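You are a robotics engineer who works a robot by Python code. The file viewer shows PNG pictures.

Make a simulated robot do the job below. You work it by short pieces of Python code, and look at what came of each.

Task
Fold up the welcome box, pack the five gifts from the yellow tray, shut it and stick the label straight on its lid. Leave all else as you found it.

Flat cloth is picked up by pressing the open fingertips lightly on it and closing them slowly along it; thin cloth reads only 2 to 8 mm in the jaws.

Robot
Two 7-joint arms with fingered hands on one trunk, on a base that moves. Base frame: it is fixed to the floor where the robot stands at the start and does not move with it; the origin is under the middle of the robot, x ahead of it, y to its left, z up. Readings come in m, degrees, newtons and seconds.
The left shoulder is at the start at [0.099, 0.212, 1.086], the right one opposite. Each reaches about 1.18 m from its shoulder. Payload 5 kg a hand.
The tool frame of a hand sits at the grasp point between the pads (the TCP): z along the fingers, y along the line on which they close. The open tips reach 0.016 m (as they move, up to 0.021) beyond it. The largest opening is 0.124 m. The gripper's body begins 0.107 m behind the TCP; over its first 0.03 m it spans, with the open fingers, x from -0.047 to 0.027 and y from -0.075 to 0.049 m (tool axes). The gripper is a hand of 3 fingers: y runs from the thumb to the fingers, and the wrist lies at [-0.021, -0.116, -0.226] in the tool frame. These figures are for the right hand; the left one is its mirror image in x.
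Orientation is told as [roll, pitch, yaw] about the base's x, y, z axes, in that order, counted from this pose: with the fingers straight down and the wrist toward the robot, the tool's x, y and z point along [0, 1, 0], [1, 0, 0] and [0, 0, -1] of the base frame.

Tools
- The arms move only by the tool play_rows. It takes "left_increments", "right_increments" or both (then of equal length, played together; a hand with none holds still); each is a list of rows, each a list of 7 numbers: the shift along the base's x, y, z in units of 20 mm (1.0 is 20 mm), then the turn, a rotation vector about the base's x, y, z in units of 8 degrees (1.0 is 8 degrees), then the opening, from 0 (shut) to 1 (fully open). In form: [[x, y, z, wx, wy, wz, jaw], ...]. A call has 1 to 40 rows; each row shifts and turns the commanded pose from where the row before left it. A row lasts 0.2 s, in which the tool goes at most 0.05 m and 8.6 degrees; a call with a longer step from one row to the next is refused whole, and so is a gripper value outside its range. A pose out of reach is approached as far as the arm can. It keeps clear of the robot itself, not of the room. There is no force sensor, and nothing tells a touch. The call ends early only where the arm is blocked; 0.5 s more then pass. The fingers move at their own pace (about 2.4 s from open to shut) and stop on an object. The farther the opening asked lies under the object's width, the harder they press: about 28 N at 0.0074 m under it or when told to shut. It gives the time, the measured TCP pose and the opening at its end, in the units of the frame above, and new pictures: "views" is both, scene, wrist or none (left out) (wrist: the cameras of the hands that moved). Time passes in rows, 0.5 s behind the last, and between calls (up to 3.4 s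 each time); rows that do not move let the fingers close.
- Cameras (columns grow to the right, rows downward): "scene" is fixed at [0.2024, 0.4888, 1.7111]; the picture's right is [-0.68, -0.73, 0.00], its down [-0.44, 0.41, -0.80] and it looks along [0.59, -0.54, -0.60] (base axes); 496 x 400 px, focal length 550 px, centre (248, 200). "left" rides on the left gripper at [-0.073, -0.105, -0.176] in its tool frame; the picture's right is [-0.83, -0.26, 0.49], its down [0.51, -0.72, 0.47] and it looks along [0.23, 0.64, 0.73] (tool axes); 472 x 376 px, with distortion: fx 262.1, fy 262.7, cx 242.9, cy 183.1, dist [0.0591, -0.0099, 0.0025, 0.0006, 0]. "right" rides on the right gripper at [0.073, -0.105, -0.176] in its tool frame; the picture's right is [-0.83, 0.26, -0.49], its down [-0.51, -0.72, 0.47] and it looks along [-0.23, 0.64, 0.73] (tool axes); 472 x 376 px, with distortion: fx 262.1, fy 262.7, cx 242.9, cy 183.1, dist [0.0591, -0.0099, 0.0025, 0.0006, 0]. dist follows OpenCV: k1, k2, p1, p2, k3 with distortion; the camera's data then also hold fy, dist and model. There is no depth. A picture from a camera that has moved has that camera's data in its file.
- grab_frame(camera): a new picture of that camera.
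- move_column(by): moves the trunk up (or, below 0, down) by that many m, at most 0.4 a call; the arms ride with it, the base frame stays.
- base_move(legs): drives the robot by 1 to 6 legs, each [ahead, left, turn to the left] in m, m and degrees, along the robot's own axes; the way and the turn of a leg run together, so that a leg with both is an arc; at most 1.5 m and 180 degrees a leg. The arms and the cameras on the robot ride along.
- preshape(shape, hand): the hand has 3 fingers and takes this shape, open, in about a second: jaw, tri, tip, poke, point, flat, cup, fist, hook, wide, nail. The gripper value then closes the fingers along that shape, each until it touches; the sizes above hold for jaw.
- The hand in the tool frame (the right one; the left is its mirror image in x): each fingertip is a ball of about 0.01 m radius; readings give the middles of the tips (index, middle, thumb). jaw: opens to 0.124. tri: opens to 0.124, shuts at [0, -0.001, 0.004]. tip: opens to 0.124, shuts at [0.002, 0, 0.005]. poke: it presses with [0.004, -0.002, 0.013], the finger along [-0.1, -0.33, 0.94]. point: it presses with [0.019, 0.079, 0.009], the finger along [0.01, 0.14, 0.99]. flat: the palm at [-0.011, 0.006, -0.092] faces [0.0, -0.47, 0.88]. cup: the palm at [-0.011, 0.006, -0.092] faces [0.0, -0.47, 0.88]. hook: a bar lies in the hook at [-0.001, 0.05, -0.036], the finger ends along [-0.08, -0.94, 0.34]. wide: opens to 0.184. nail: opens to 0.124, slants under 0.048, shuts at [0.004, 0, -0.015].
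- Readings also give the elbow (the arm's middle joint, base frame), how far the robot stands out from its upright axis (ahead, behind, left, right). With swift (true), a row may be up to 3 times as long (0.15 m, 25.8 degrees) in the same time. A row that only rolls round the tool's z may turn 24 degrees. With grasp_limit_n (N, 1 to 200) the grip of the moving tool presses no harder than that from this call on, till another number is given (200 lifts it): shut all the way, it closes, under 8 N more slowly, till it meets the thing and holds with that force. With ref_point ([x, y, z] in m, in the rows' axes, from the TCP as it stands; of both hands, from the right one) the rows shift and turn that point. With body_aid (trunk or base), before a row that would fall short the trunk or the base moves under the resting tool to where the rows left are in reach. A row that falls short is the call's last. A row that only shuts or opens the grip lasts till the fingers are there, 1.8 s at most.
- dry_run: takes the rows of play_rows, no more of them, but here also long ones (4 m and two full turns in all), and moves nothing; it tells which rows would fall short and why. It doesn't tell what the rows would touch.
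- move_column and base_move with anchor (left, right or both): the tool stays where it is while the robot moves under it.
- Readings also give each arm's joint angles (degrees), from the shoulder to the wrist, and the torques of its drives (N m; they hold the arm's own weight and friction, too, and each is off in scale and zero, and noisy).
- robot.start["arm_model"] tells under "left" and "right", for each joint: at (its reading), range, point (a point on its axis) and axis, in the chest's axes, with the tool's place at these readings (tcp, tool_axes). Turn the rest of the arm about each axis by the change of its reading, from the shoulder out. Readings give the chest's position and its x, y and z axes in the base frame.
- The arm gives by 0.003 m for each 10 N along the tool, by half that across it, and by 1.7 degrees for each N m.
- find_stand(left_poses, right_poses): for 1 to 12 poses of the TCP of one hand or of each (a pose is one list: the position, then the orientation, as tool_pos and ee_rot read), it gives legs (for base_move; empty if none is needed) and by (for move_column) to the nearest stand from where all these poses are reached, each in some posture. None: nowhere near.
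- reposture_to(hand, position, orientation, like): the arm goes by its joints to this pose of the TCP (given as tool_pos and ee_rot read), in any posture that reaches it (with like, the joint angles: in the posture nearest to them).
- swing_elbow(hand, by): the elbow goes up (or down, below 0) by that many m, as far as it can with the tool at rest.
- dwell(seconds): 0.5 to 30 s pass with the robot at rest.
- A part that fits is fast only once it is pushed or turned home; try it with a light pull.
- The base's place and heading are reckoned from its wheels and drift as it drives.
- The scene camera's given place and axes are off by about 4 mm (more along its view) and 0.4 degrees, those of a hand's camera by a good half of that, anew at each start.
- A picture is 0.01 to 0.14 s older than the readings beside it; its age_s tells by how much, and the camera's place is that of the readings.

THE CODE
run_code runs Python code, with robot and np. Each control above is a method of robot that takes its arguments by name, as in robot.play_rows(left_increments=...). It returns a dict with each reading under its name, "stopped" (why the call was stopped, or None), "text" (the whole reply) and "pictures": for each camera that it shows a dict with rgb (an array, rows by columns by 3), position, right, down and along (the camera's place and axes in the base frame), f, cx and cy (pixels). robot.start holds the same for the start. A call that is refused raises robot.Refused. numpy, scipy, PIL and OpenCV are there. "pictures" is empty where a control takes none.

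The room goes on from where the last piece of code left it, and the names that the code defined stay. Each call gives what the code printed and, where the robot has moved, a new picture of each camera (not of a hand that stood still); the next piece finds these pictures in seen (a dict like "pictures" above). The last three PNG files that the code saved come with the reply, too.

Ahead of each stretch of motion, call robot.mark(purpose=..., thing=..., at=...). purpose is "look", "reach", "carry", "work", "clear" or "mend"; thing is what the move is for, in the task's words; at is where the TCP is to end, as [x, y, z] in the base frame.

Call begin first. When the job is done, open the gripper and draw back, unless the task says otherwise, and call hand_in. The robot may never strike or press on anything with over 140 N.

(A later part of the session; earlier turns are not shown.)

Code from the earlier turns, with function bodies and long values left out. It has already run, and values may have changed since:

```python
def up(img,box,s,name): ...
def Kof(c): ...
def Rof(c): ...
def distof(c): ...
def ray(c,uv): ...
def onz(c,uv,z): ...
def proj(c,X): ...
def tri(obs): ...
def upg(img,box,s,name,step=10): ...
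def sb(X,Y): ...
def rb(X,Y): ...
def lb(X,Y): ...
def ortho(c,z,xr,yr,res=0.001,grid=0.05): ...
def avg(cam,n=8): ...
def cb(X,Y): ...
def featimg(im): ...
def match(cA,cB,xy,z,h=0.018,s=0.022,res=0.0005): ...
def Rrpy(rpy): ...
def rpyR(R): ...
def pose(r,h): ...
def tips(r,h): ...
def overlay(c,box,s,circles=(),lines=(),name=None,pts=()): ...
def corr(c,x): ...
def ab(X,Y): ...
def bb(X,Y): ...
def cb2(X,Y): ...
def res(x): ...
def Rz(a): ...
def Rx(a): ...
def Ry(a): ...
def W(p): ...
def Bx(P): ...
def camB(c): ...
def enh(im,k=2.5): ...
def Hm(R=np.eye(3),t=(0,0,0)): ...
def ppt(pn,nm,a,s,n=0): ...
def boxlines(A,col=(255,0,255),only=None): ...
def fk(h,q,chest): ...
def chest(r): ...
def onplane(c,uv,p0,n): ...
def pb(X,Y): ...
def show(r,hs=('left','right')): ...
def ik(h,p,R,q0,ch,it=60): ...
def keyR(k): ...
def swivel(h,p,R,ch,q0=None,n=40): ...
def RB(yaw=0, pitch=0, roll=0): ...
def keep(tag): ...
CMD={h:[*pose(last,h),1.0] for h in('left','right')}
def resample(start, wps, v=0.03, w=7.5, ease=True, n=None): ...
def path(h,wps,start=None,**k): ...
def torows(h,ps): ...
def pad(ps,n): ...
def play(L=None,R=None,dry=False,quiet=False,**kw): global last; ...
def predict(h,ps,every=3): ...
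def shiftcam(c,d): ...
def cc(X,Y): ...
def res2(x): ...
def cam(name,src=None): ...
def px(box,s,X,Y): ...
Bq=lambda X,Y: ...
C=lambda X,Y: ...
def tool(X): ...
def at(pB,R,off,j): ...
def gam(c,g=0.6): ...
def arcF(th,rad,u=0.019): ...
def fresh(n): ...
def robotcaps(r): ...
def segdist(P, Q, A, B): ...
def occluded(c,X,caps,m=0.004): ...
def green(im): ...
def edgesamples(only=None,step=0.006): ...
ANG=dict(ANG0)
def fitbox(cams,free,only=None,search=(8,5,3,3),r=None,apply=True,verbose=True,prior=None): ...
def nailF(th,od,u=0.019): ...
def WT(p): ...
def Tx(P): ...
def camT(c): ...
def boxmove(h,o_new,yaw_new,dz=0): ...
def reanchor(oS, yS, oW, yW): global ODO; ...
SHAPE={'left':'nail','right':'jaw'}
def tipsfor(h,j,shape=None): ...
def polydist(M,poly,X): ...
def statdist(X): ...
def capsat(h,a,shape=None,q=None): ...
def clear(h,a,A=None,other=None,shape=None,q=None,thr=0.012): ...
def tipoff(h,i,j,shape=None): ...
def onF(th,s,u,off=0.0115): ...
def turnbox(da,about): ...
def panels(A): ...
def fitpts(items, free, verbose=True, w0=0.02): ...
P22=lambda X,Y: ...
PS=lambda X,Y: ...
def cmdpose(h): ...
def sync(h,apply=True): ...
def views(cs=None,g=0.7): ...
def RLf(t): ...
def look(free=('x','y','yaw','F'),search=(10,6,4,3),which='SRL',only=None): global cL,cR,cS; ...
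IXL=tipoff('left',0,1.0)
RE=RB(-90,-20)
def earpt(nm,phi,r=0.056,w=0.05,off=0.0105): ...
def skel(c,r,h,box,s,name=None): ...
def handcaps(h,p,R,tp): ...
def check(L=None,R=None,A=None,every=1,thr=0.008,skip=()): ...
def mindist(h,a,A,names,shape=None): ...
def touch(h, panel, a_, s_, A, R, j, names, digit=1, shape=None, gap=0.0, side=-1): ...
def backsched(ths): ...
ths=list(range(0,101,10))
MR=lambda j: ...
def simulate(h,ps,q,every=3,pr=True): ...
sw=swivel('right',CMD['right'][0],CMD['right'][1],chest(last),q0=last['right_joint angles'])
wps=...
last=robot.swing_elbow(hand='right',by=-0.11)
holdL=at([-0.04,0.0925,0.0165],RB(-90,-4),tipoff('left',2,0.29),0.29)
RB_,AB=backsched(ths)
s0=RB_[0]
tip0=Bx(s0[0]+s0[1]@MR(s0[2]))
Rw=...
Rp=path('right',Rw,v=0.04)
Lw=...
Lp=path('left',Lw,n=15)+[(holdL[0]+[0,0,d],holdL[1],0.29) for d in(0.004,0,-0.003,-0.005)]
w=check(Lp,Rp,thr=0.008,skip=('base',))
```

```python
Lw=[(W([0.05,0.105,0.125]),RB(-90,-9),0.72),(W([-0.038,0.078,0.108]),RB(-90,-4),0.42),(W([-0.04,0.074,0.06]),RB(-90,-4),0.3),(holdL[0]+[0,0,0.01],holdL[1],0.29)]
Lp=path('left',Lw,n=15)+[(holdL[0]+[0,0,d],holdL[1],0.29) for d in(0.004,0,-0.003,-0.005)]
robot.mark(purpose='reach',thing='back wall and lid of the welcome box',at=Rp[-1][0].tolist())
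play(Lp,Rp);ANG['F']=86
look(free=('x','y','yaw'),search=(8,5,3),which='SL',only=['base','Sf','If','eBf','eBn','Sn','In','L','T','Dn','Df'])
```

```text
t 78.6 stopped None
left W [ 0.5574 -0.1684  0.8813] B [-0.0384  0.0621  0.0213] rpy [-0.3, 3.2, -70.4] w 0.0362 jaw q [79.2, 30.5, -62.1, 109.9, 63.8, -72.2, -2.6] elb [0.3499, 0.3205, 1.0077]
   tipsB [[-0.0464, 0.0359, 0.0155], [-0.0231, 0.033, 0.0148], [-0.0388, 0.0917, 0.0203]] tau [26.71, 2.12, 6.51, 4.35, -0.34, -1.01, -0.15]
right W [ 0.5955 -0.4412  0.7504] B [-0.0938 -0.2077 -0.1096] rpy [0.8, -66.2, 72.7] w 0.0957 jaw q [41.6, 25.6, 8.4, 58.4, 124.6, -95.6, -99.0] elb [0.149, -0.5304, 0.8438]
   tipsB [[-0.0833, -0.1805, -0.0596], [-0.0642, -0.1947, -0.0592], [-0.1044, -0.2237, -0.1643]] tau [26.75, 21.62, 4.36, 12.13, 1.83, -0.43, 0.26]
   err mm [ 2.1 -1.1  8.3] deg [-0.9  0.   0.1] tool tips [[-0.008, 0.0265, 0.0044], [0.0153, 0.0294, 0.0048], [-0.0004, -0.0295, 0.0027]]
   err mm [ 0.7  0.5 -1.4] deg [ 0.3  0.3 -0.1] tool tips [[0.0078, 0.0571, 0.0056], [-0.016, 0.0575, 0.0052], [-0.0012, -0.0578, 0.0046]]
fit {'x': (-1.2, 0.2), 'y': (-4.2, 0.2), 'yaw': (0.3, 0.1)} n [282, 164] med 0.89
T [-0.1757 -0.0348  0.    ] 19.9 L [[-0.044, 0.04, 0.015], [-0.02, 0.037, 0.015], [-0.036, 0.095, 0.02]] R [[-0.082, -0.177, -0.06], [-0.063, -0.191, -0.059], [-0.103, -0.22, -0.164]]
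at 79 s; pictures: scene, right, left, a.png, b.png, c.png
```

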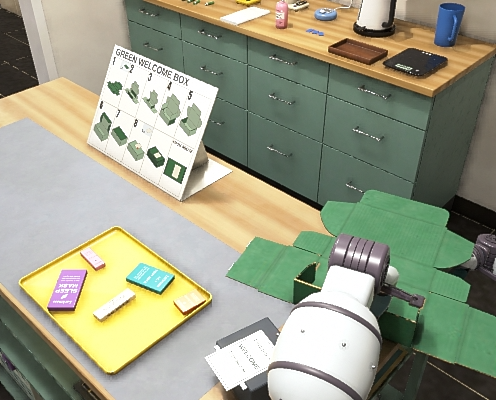

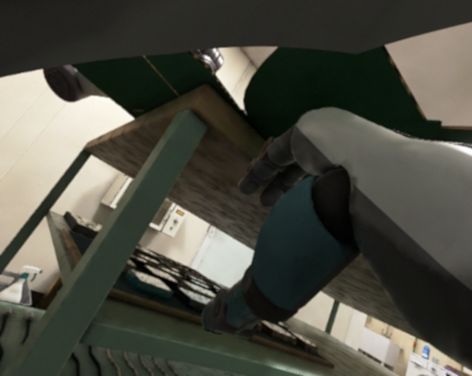

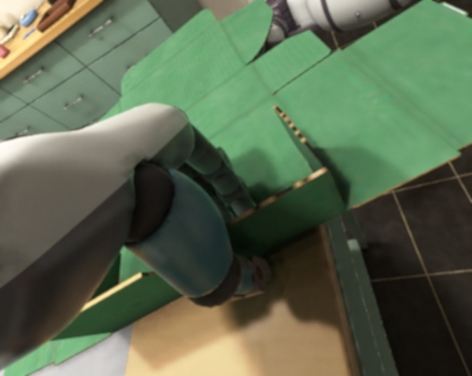

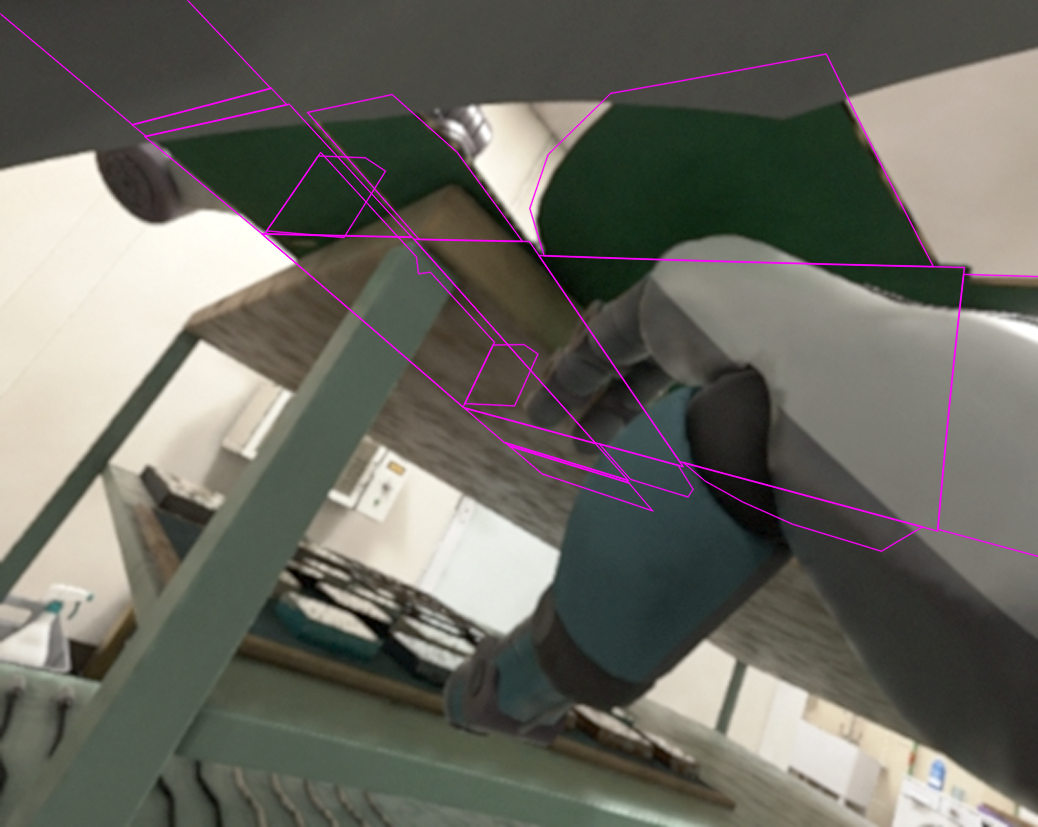

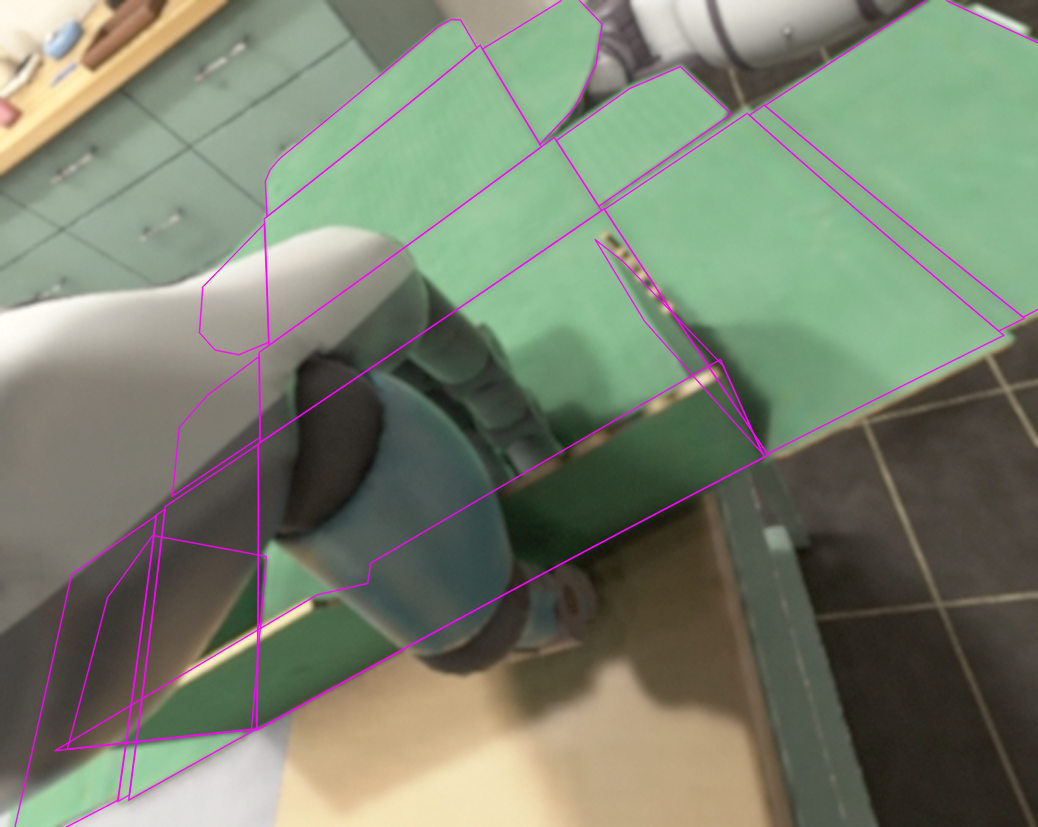

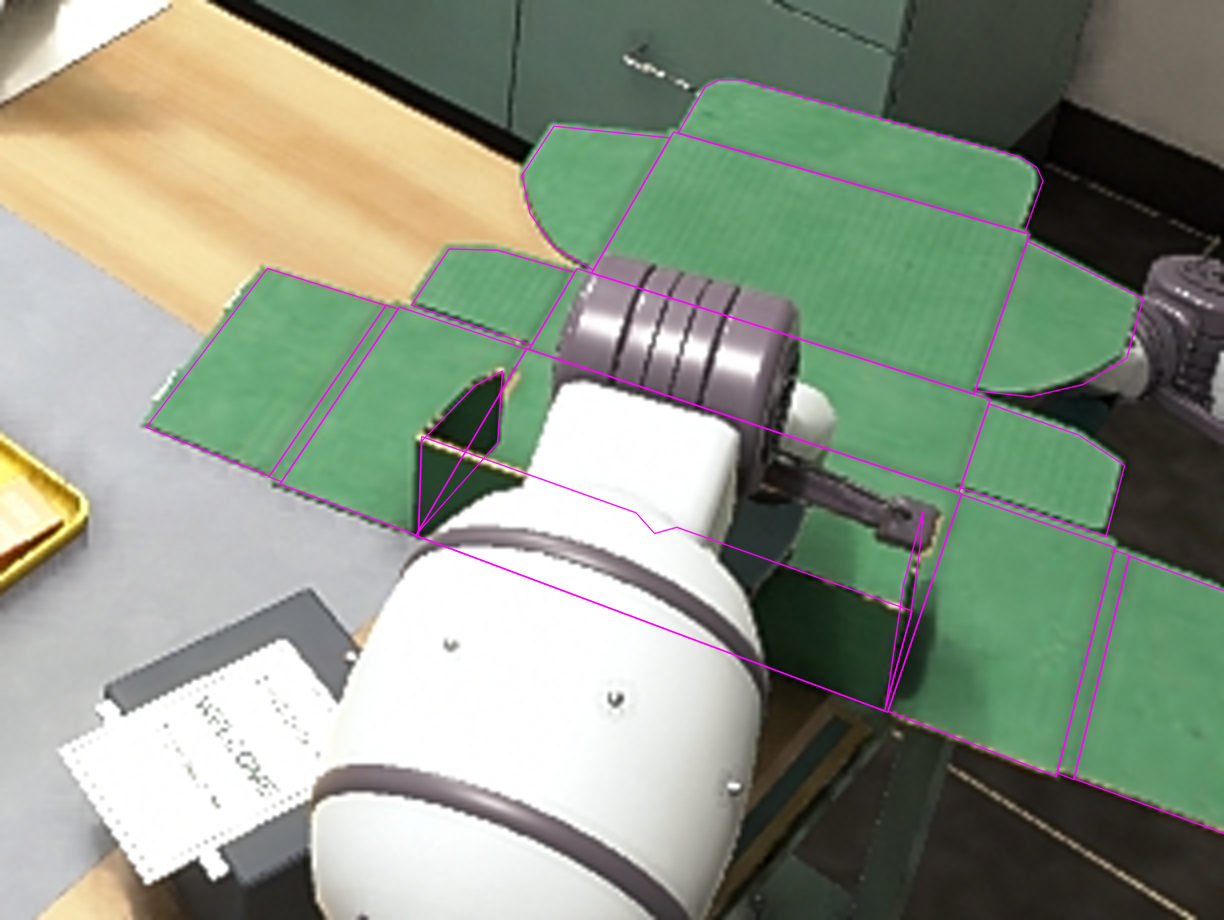

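```python
RB_,AB=backsched(ths)
w=check(None,RB_,A=AB,thr=0.008,skip=('base','B','L','Dn','F'))
assert w>=0
robot.mark(purpose='work',thing='back wall of the welcome box (fold up)',at=RB_[-1][0].tolist())
play(None,RB_);ANG.update(B=100,L=3)
look(free=('x','y','yaw','B','L'),search=(12,8,5,3),which='SRL')
```

```text
6  R {table: (thb2, 5)}
rows 11 worst 5 ('right', [48.0, 33.0, -5.0, 89.0, 114.0, -90.0, -71.0], [0.18, -0.57, 0.89])
t 81.4 stopped None
right W [ 0.5906 -0.344   0.9157] B [-0.0639 -0.1106  0.0557] rpy [-0.3, -40.5, 90.0] w 0.0637 jaw q [48.7, 34.2, -5.0, 89.3, 112.3, -90.1, -70.7] elb [0.1852, -0.5861, 0.9001]
   tipsB [[-0.0671, -0.0954, 0.0626], [-0.0447, -0.1025, 0.0632], [-0.0766, -0.1613, 0.0087]] tau [31.19, -0.49, -1.74, 21.86, 8.04, 2.36, 1.05]
   err mm [  1.6 -16.4  -2.1] deg [-3.1 -0.2 -0.1] tool tips [[0.0082, 0.0145, 0.0033], [-0.0153, 0.0156, 0.0036], [-0.0052, -0.07, 0.002]]
fit {'x': (0.6, 0.2), 'y': (1.8, 0.1), 'yaw': (-0.0, 0.1), 'B': (86.0, 0.4), 'L': (4.2, 0.5)} n [328, 147, 161] med 0.73
T [-0.1751 -0.0331  0.    ] 19.8 L [[-0.045, 0.038, 0.017], [-0.022, 0.035, 0.015], [-0.037, 0.093, 0.02]] R [[-0.068, -0.097, 0.063], [-0.046, -0.104, 0.063], [-0.078, -0.163, 0.009]]
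at 81 s; pictures: scene, right, a.png, b.png, c.png
```

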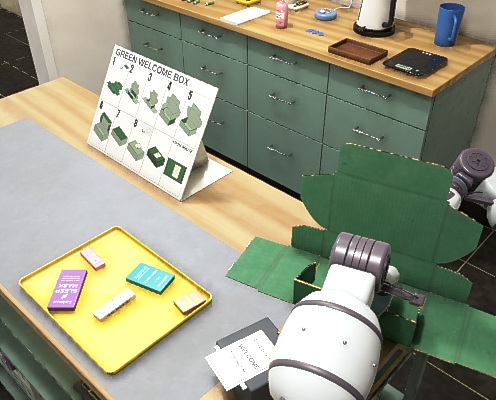

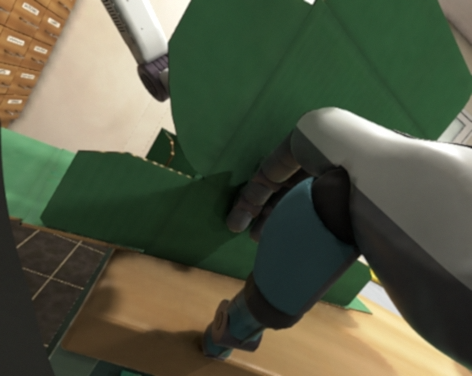

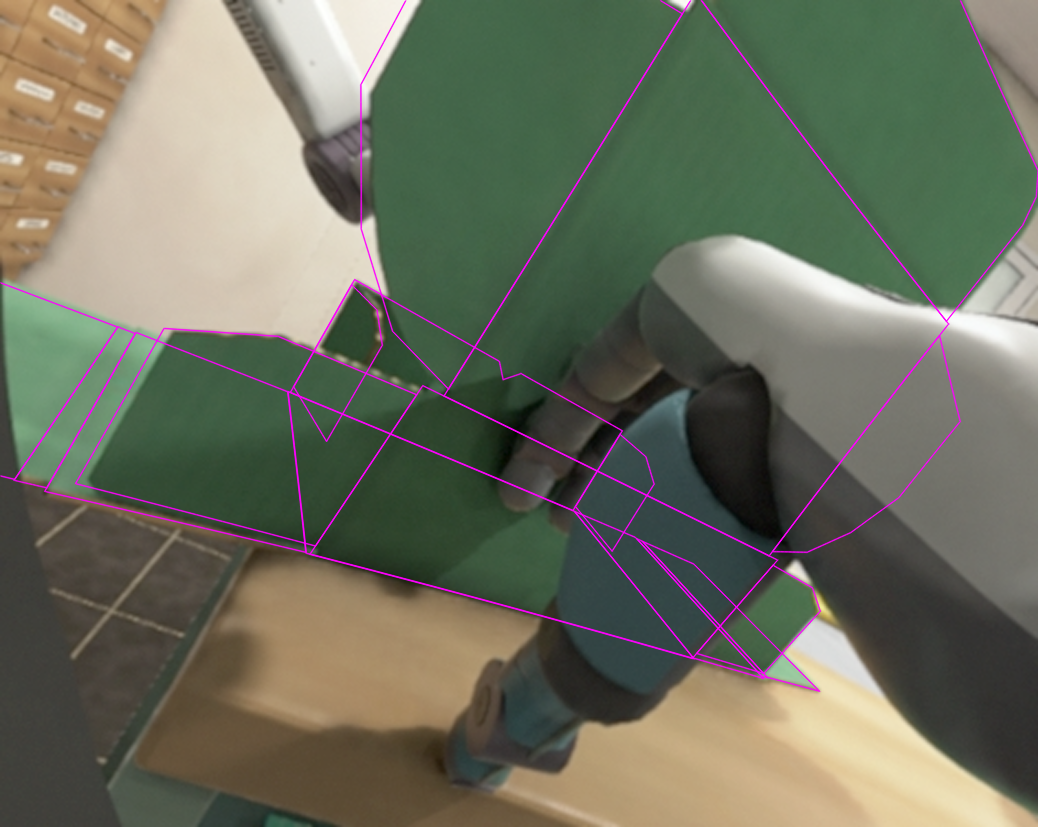

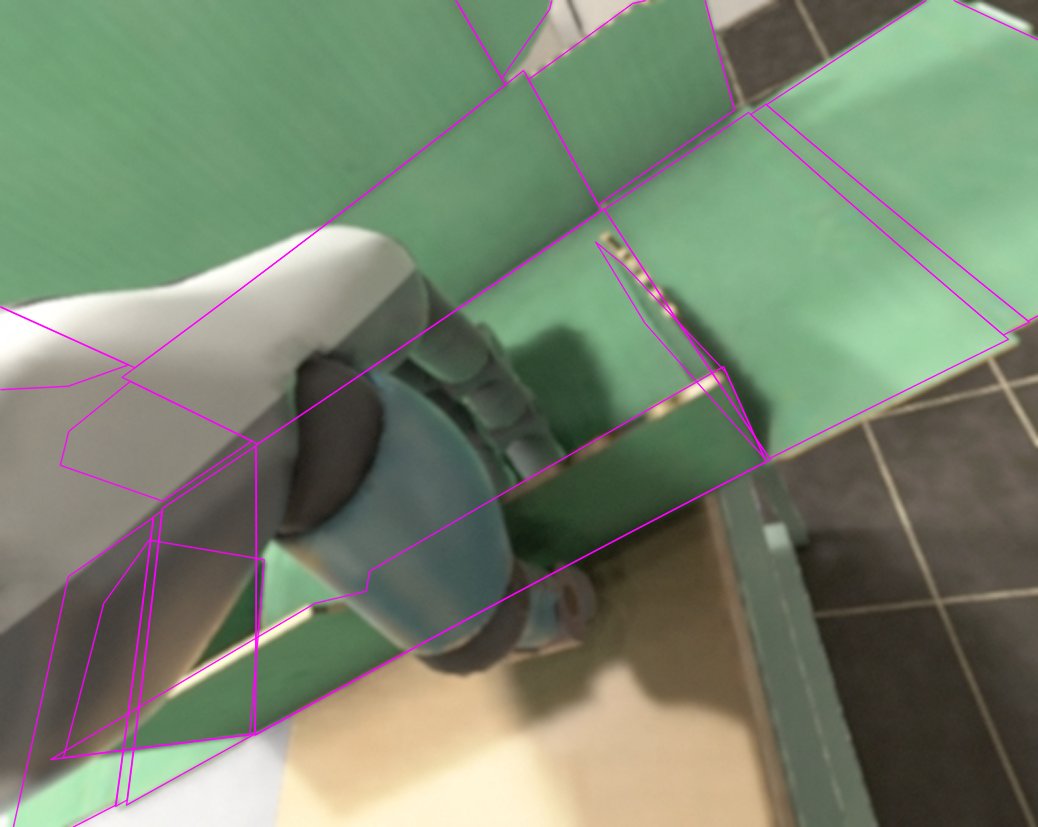

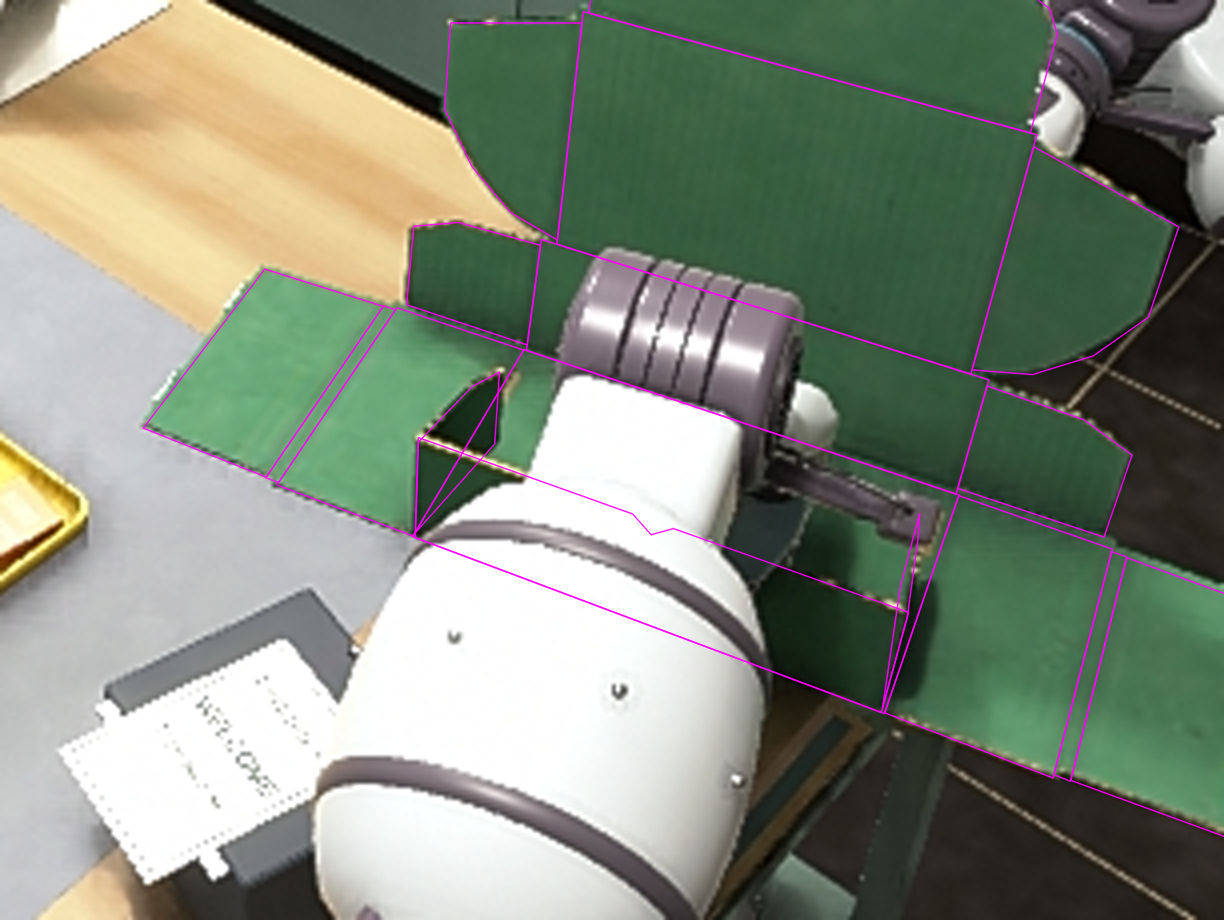

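```python
g=at([-0.046,-0.108,0.064],RB(70,29),MR(0.1),0.1)
robot.mark(purpose='mend',thing='back wall of the welcome box (free the thumb)',at=g[0].tolist())
Rp=path('right',[g],n=3,ease=False)+[g]
play(None,Rp);
```

```text
t 82.8 stopped None
right W [ 0.5912 -0.3505  0.9208] B [-0.0666 -0.1185  0.0608] rpy [0.3, -28.9, 89.6] w 0.0227 jaw q [51.8, 37.8, -9.1, 92.6, 105.6, -90.5, -65.9] elb [0.1944, -0.6079, 0.9233]
   tipsB [[-0.0713, -0.1071, 0.0631], [-0.0467, -0.1129, 0.0645], [-0.0759, -0.14, 0.0453]] tau [28.66, 18.46, 9.72, 9.1, 1.8, 0.56, 0.25]
   err mm [-0.1 -0.5  0.3] deg [-0.1  0.3 -0.1] tool tips [[0.0083, 0.009, 0.0024], [-0.0167, 0.0124, 0.0025], [0.0013, -0.028, 0.0023]]
at 83 s; pictures: scene, right, left
```

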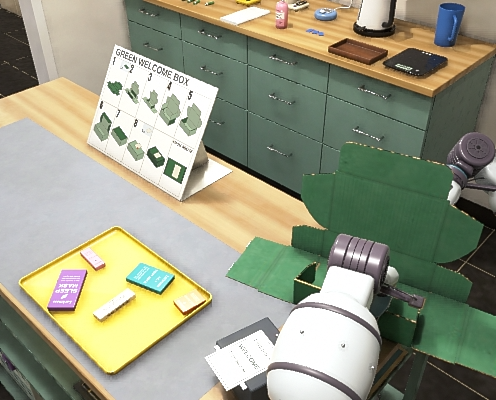

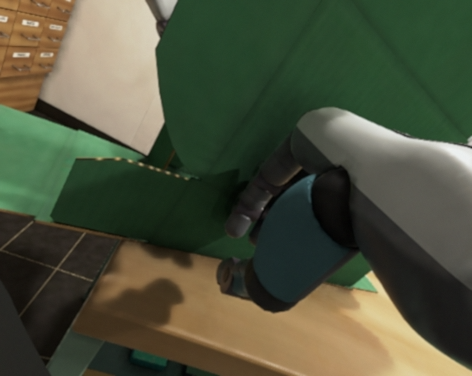

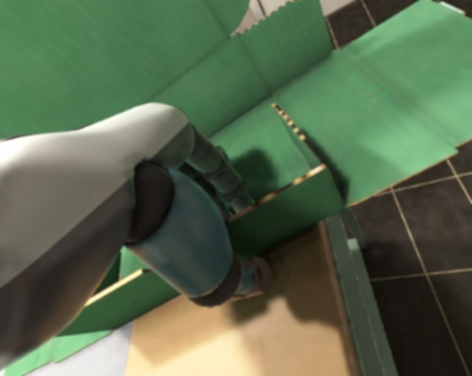

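```python
Rq,Aq=backsched([92,104,115,124])
Rp=path('right',[Rq[0]],n=2,ease=False)+Rq[1:]
robot.mark(purpose='work',thing='back wall of the welcome box (set the crease)',at=Rp[-1][0].tolist())
play(None,Rp);show(last,['left']);ANG.update(B=123,L=-5)
look(free=('x','y','yaw','B','L'),search=(12,8,5,3),which='SRL')
```

```text
t 84.3 stopped None
right W [ 0.5785 -0.299   0.9152] B [-0.0611 -0.0657  0.0552] rpy [0.4, -42.7, 89.5] w 0.0154 jaw q [46.9, 32.3, -6.2, 92.7, 112.5, -86.7, -69.2] elb [0.1742, -0.572, 0.8818]
   tipsB [[-0.0695, -0.0628, 0.057], [-0.0435, -0.0639, 0.0595], [-0.0665, -0.0757, 0.045]] tau [27.25, 16.57, 6.77, 11.04, 2.22, 0.36, 0.39]
   err mm [-1.6  0.8  0.3] deg [ 0.1  0.3 -0. ] tool tips [[0.0089, 0.0011, -0.0014], [-0.0159, 0.0087, 0.002], [0.0016, -0.0152, -0.0001]]
t 84.3 stopped None
left W [ 0.5547 -0.1668  0.8805] B [-0.0387  0.0667  0.0205] rpy [-0.2, 3.3, -70.3] w 0.0375 jaw q [79.3, 30.6, -62.1, 110.0, 63.9, -72.4, -2.7] elb [0.3517, 0.3212, 1.0069]
   tipsB [[-0.0467, 0.0398, 0.0138], [-0.0235, 0.0384, 0.0142], [-0.039, 0.0964, 0.0195]] tau [26.5, -1.01, 6.18, 3.94, -0.5, 0.03, -0.05]
fit {'x': (1.4, 0.2), 'y': (-0.1, 0.1), 'yaw': (-0.0, 0.0), 'B': (120.5, 0.3), 'L': (1.9, 0.4)} n [294, 231, 134] med 0.68
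T [-0.1737 -0.0333  0.    ] 19.8 L [[-0.048, 0.04, 0.014], [-0.025, 0.039, 0.014], [-0.04, 0.097, 0.02]] R [[-0.071, -0.062, 0.057], [-0.045, -0.063, 0.06], [-0.068, -0.075, 0.045]]
at 84 s; pictures: scene, right, a.png, b.png, c.png
```

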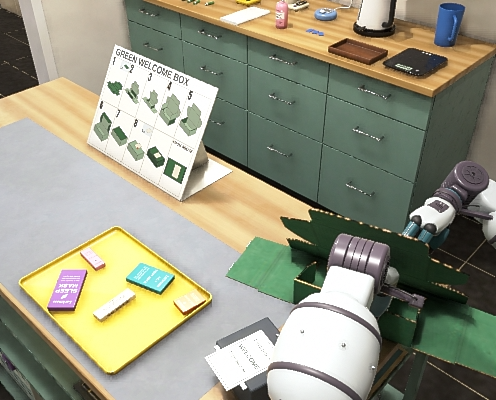

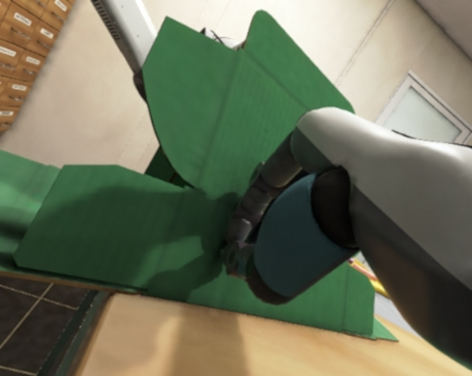

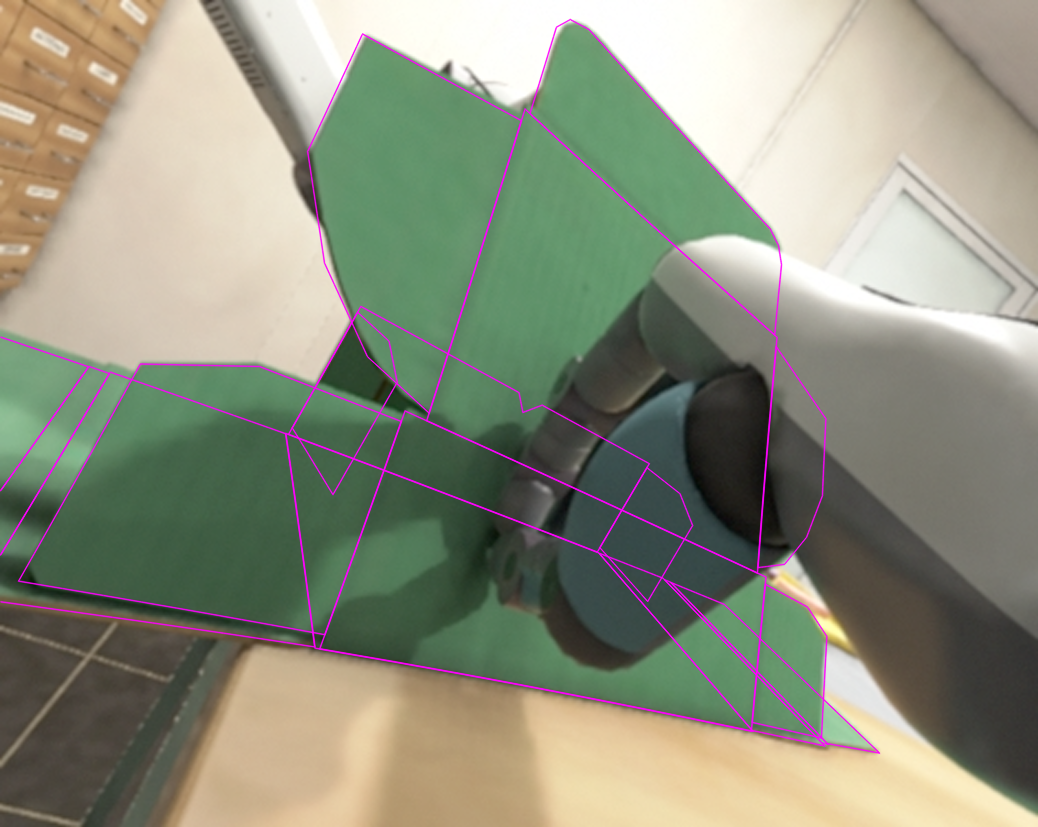

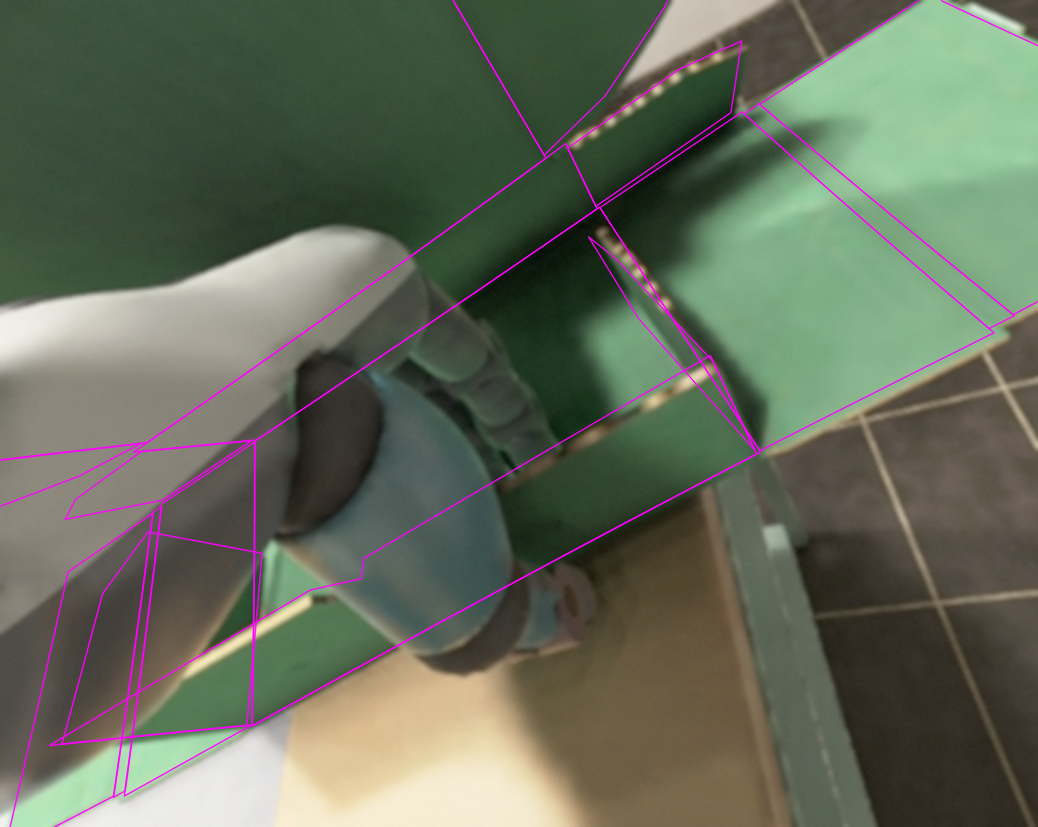

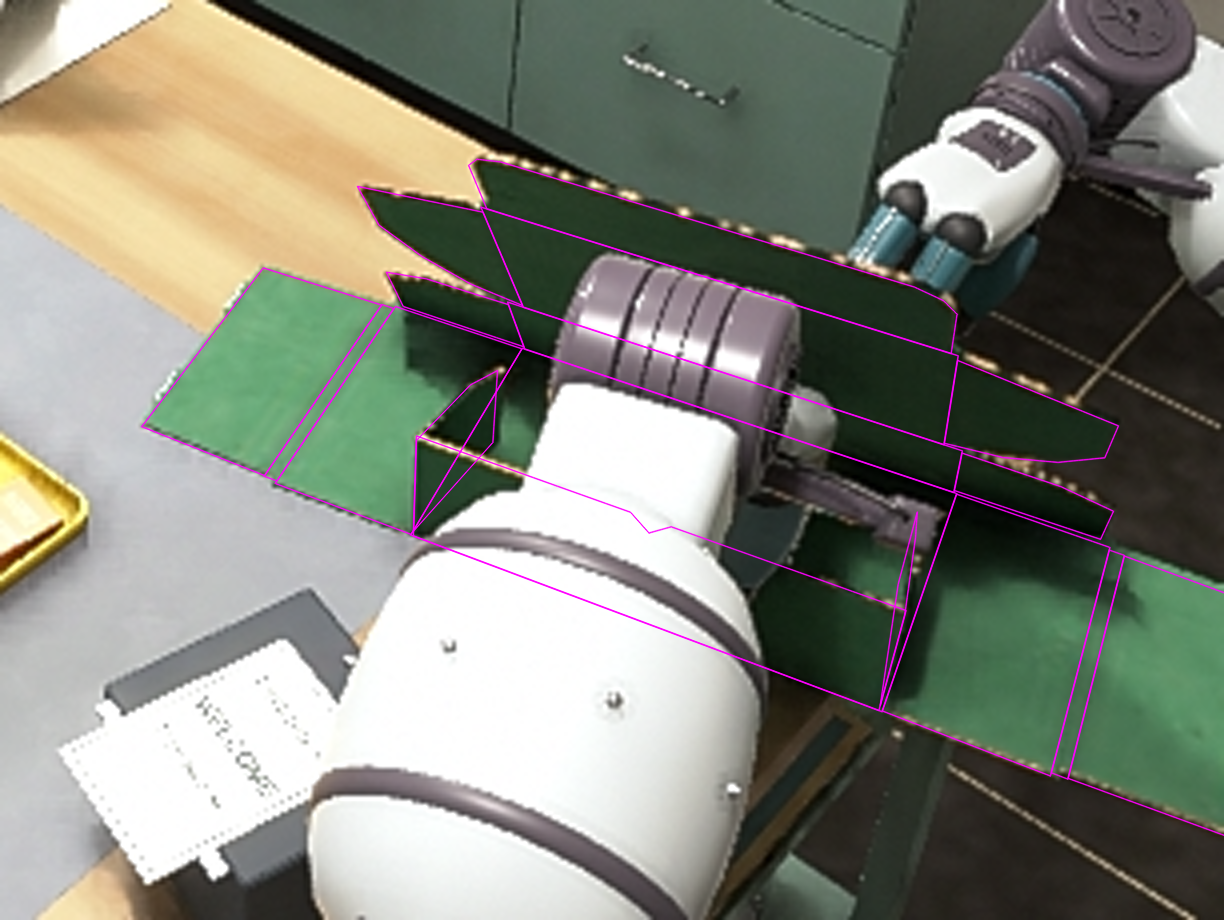

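```python
Rq,Aq=backsched([132,140,145])
play(None,Rq);show(last,['left']);ANG.update(B=138,L=-18)
look(free=('x','y','yaw','B','L'),search=(12,8,5,3),which='SRL')
```

```text
t 85.4 stopped None
right W [ 0.5753 -0.2881  0.9096] B [-0.0617 -0.0538  0.0496] rpy [-0.1, -41.8, 89.9] w 0.0158 jaw q [46.5, 31.9, -7.0, 93.8, 111.0, -85.8, -69.0] elb [0.1714, -0.568, 0.88]
   tipsB [[-0.0693, -0.0514, 0.0508], [-0.0441, -0.0519, 0.0539], [-0.0671, -0.0639, 0.0395]] tau [20.99, 9.13, -1.61, 12.02, 1.01, -0.15, 0.36]
   err mm [ 0.6 -6.8  4.9] deg [-0.2 -0.1  0. ] tool tips [[0.008, 0.0005, -0.0012], [-0.0159, 0.0087, 0.002], [0.0016, -0.0152, -0.0001]]
t 85.4 stopped None
left W [ 0.555  -0.167   0.8805] B [-0.0397  0.067   0.0205] rpy [-0.2, 3.2, -70.2] w 0.0369 jaw q [79.2, 30.7, -62.0, 110.0, 63.8, -72.2, -2.7] elb [0.3515, 0.325, 1.0049]
   tipsB [[-0.0492, 0.0403, 0.0142], [-0.0245, 0.0387, 0.0143], [-0.0401, 0.0966, 0.0195]] tau [25.95, -2.43, 5.99, 5.5, 0.04, 0.3, 0.04]
fit {'x': (0.3, 0.2), 'y': (0.4, 0.1), 'yaw': (-0.2, 0.0), 'B': (133.1, 0.2), 'L': (-13.3, 0.3)} n [296, 233, 152] med 0.72
T [-0.1733 -0.0329  0.    ] 19.6 L [[-0.05, 0.04, 0.014], [-0.025, 0.038, 0.014], [-0.041, 0.096, 0.019]] R [[-0.07, -0.052, 0.051], [-0.044, -0.052, 0.054], [-0.067, -0.064, 0.04]]
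at 85 s; pictures: scene, right, a.png, b.png, c.png
```

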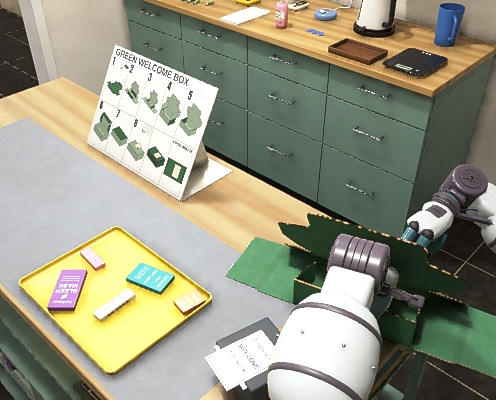

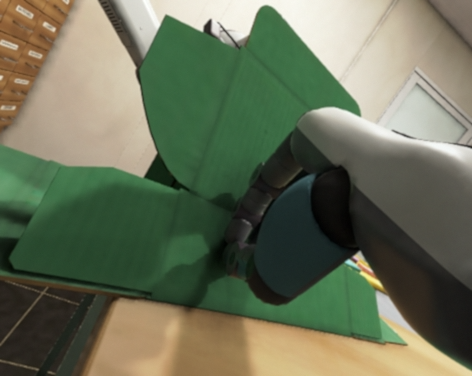

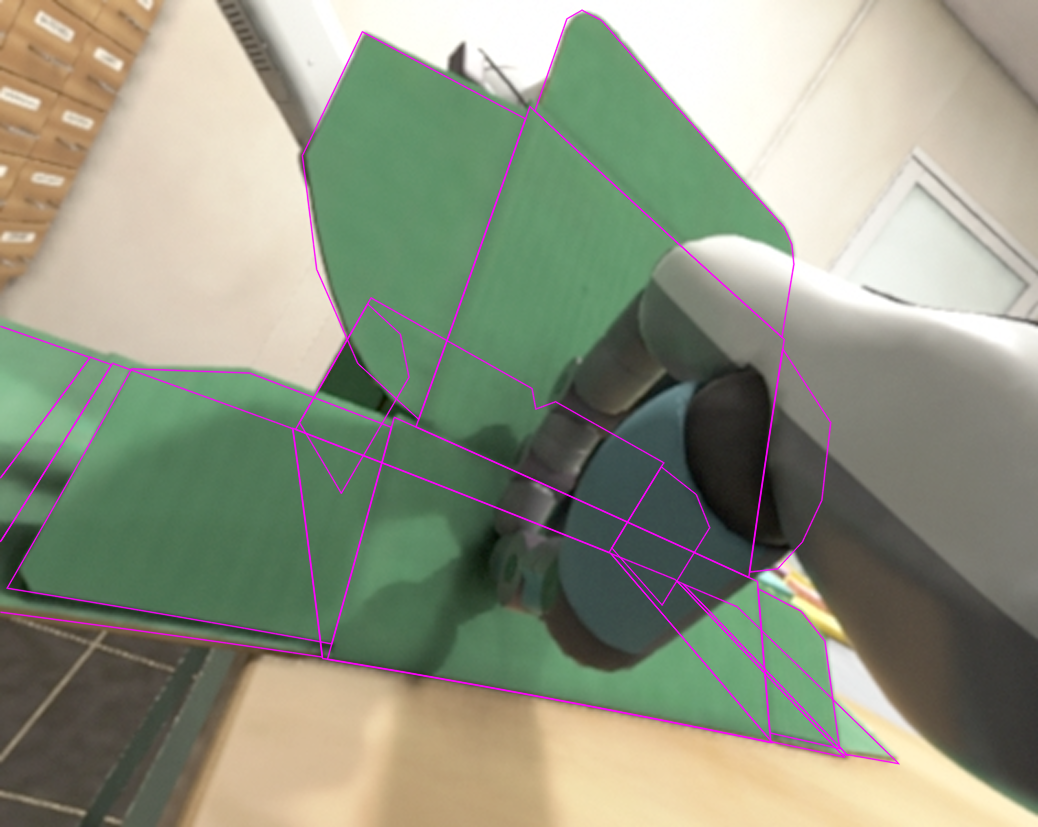

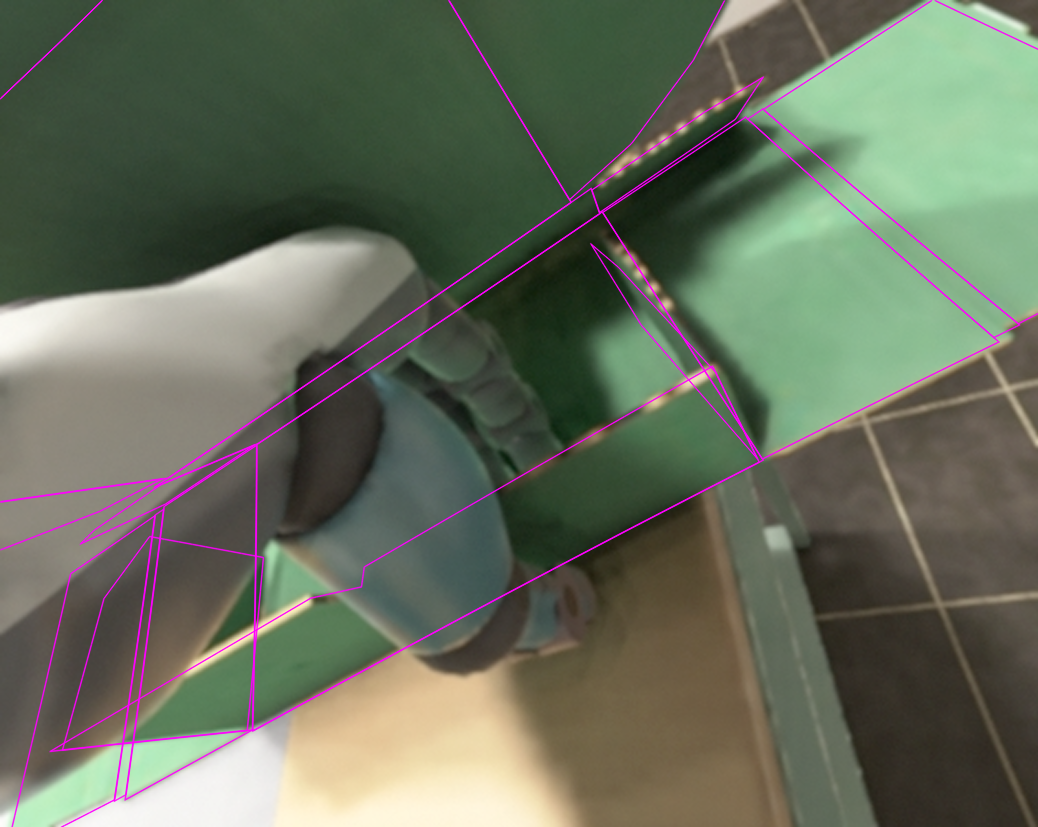

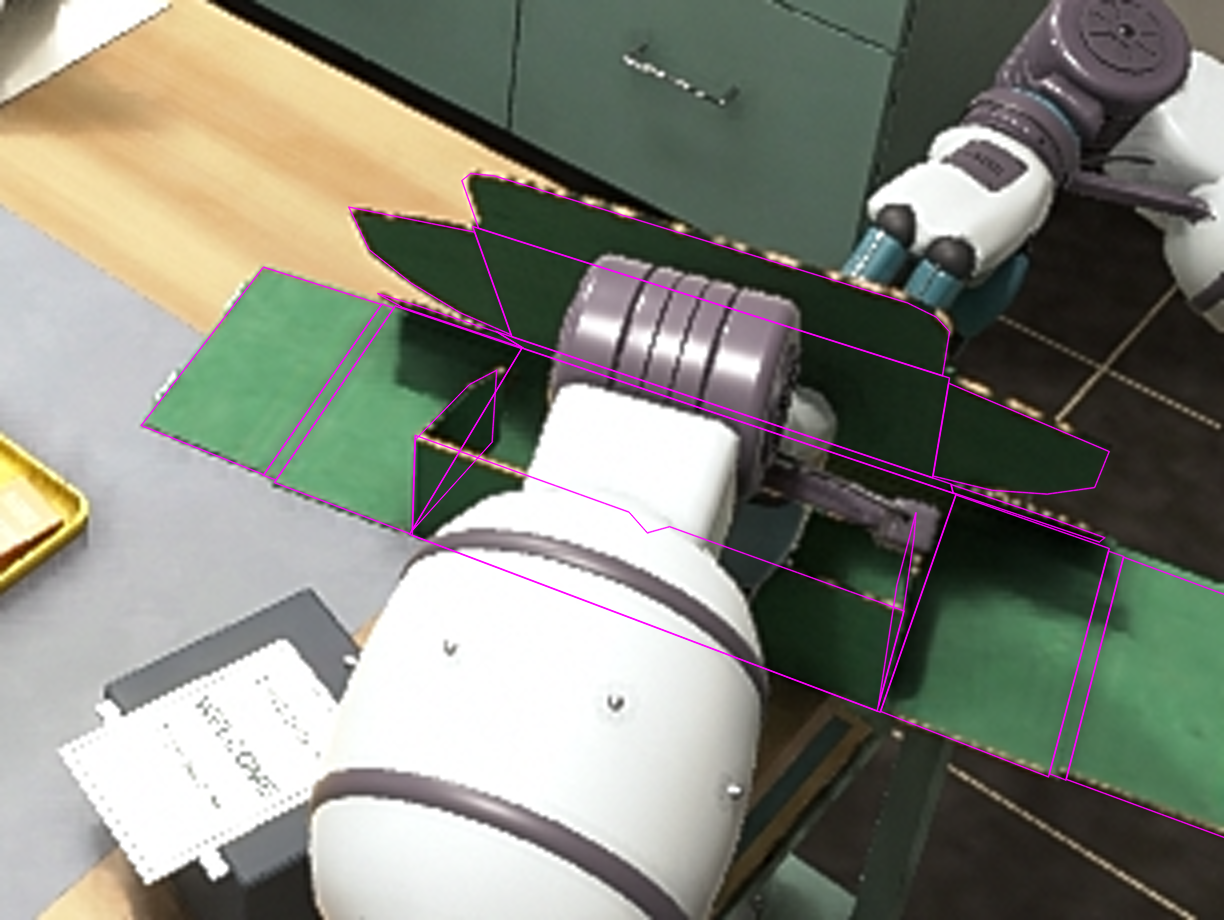

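```python
TH=tipoff('left',2,0.29)
Lp=[at([-0.04,v,w_],RB(-90,p),TH,0.29) for v,w_,p in[(0.094,0.016,1),(0.093,0.018,7),(0.092,0.019,13)]]
check(Lp,None,A=dict(B=141,L=-8),thr=0.01)
play(Lp);show(last,['right']);ANG.update(B=140,L=-8)
look(free=('x','y','yaw','B','L'),search=(12,8,5,3),which='SRL')
```

```text
0  L {table: (thb2, 6), base: (idx2, 4), F: (thb2, 3), L: (palm, -17), T: (flange, -11)}
1  L {table: (thb2, 8), F: (thb2, 2), L: (palm, -18), T: (palm, -3)}
2  L {table: (thb2, 9), F: (thb2, 1), L: (palm, -17), T: (palm, 0)}
rows 3 worst -18 ('left', [71.0, 36.0, -57.0, 114.0, 65.0, -56.0, -9.0], [0.3, 0.36, 0.98])
t 86.5 stopped None
left W [ 0.5591 -0.1658  0.8883] B [-0.0361  0.0664  0.0283] rpy [0.1, -13.0, -70.4] w 0.0381 jaw q [71.1, 36.0, -56.2, 114.1, 65.5, -56.4, -9.1] elb [0.2983, 0.3656, 0.9792]
   tipsB [[-0.0454, 0.0397, 0.0311], [-0.0211, 0.0404, 0.0302], [-0.0362, 0.0944, 0.0193]] tau [34.9, -3.13, 15.07, 10.73, 0.86, 3.13, 0.34]
   err mm [ 3.2  2.6 -0.5] deg [ 0.  -0.1 -0. ] tool tips [[-0.0093, 0.0266, 0.0033], [0.015, 0.0257, 0.004], [-0.0001, -0.0293, 0.0025]]
t 86.5 stopped None
right W [ 0.5768 -0.2828  0.9065] B [-0.0587 -0.0498  0.0465] rpy [0.1, -42.2, 90.0] w 0.0158 jaw q [46.3, 31.5, -7.1, 93.9, 111.1, -85.6, -69.1] elb [0.1728, -0.5639, 0.8765]
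   tipsB [[-0.0658, -0.045, 0.0475], [-0.0404, -0.0468, 0.0505], [-0.0632, -0.0604, 0.0351]] tau [23.12, 16.22, 5.09, 9.12, 0.59, 0.24, 0.12]
fit {'x': (0.1, 0.2), 'y': (7.7, 0.1), 'yaw': (-1.5, 0.1), 'B': (133.7, 0.2), 'L': (2.9, 0.4)} n [314, 146, 124] med 0.76
T [-0.1726 -0.0253  0.    ] 18.1 L [[-0.049, 0.031, 0.031], [-0.025, 0.033, 0.03], [-0.041, 0.086, 0.019]] R [[-0.067, -0.054, 0.047], [-0.042, -0.055, 0.051], [-0.064, -0.069, 0.035]]
at 86 s; pictures: scene, right, left, a.png, b.png, c.png
```

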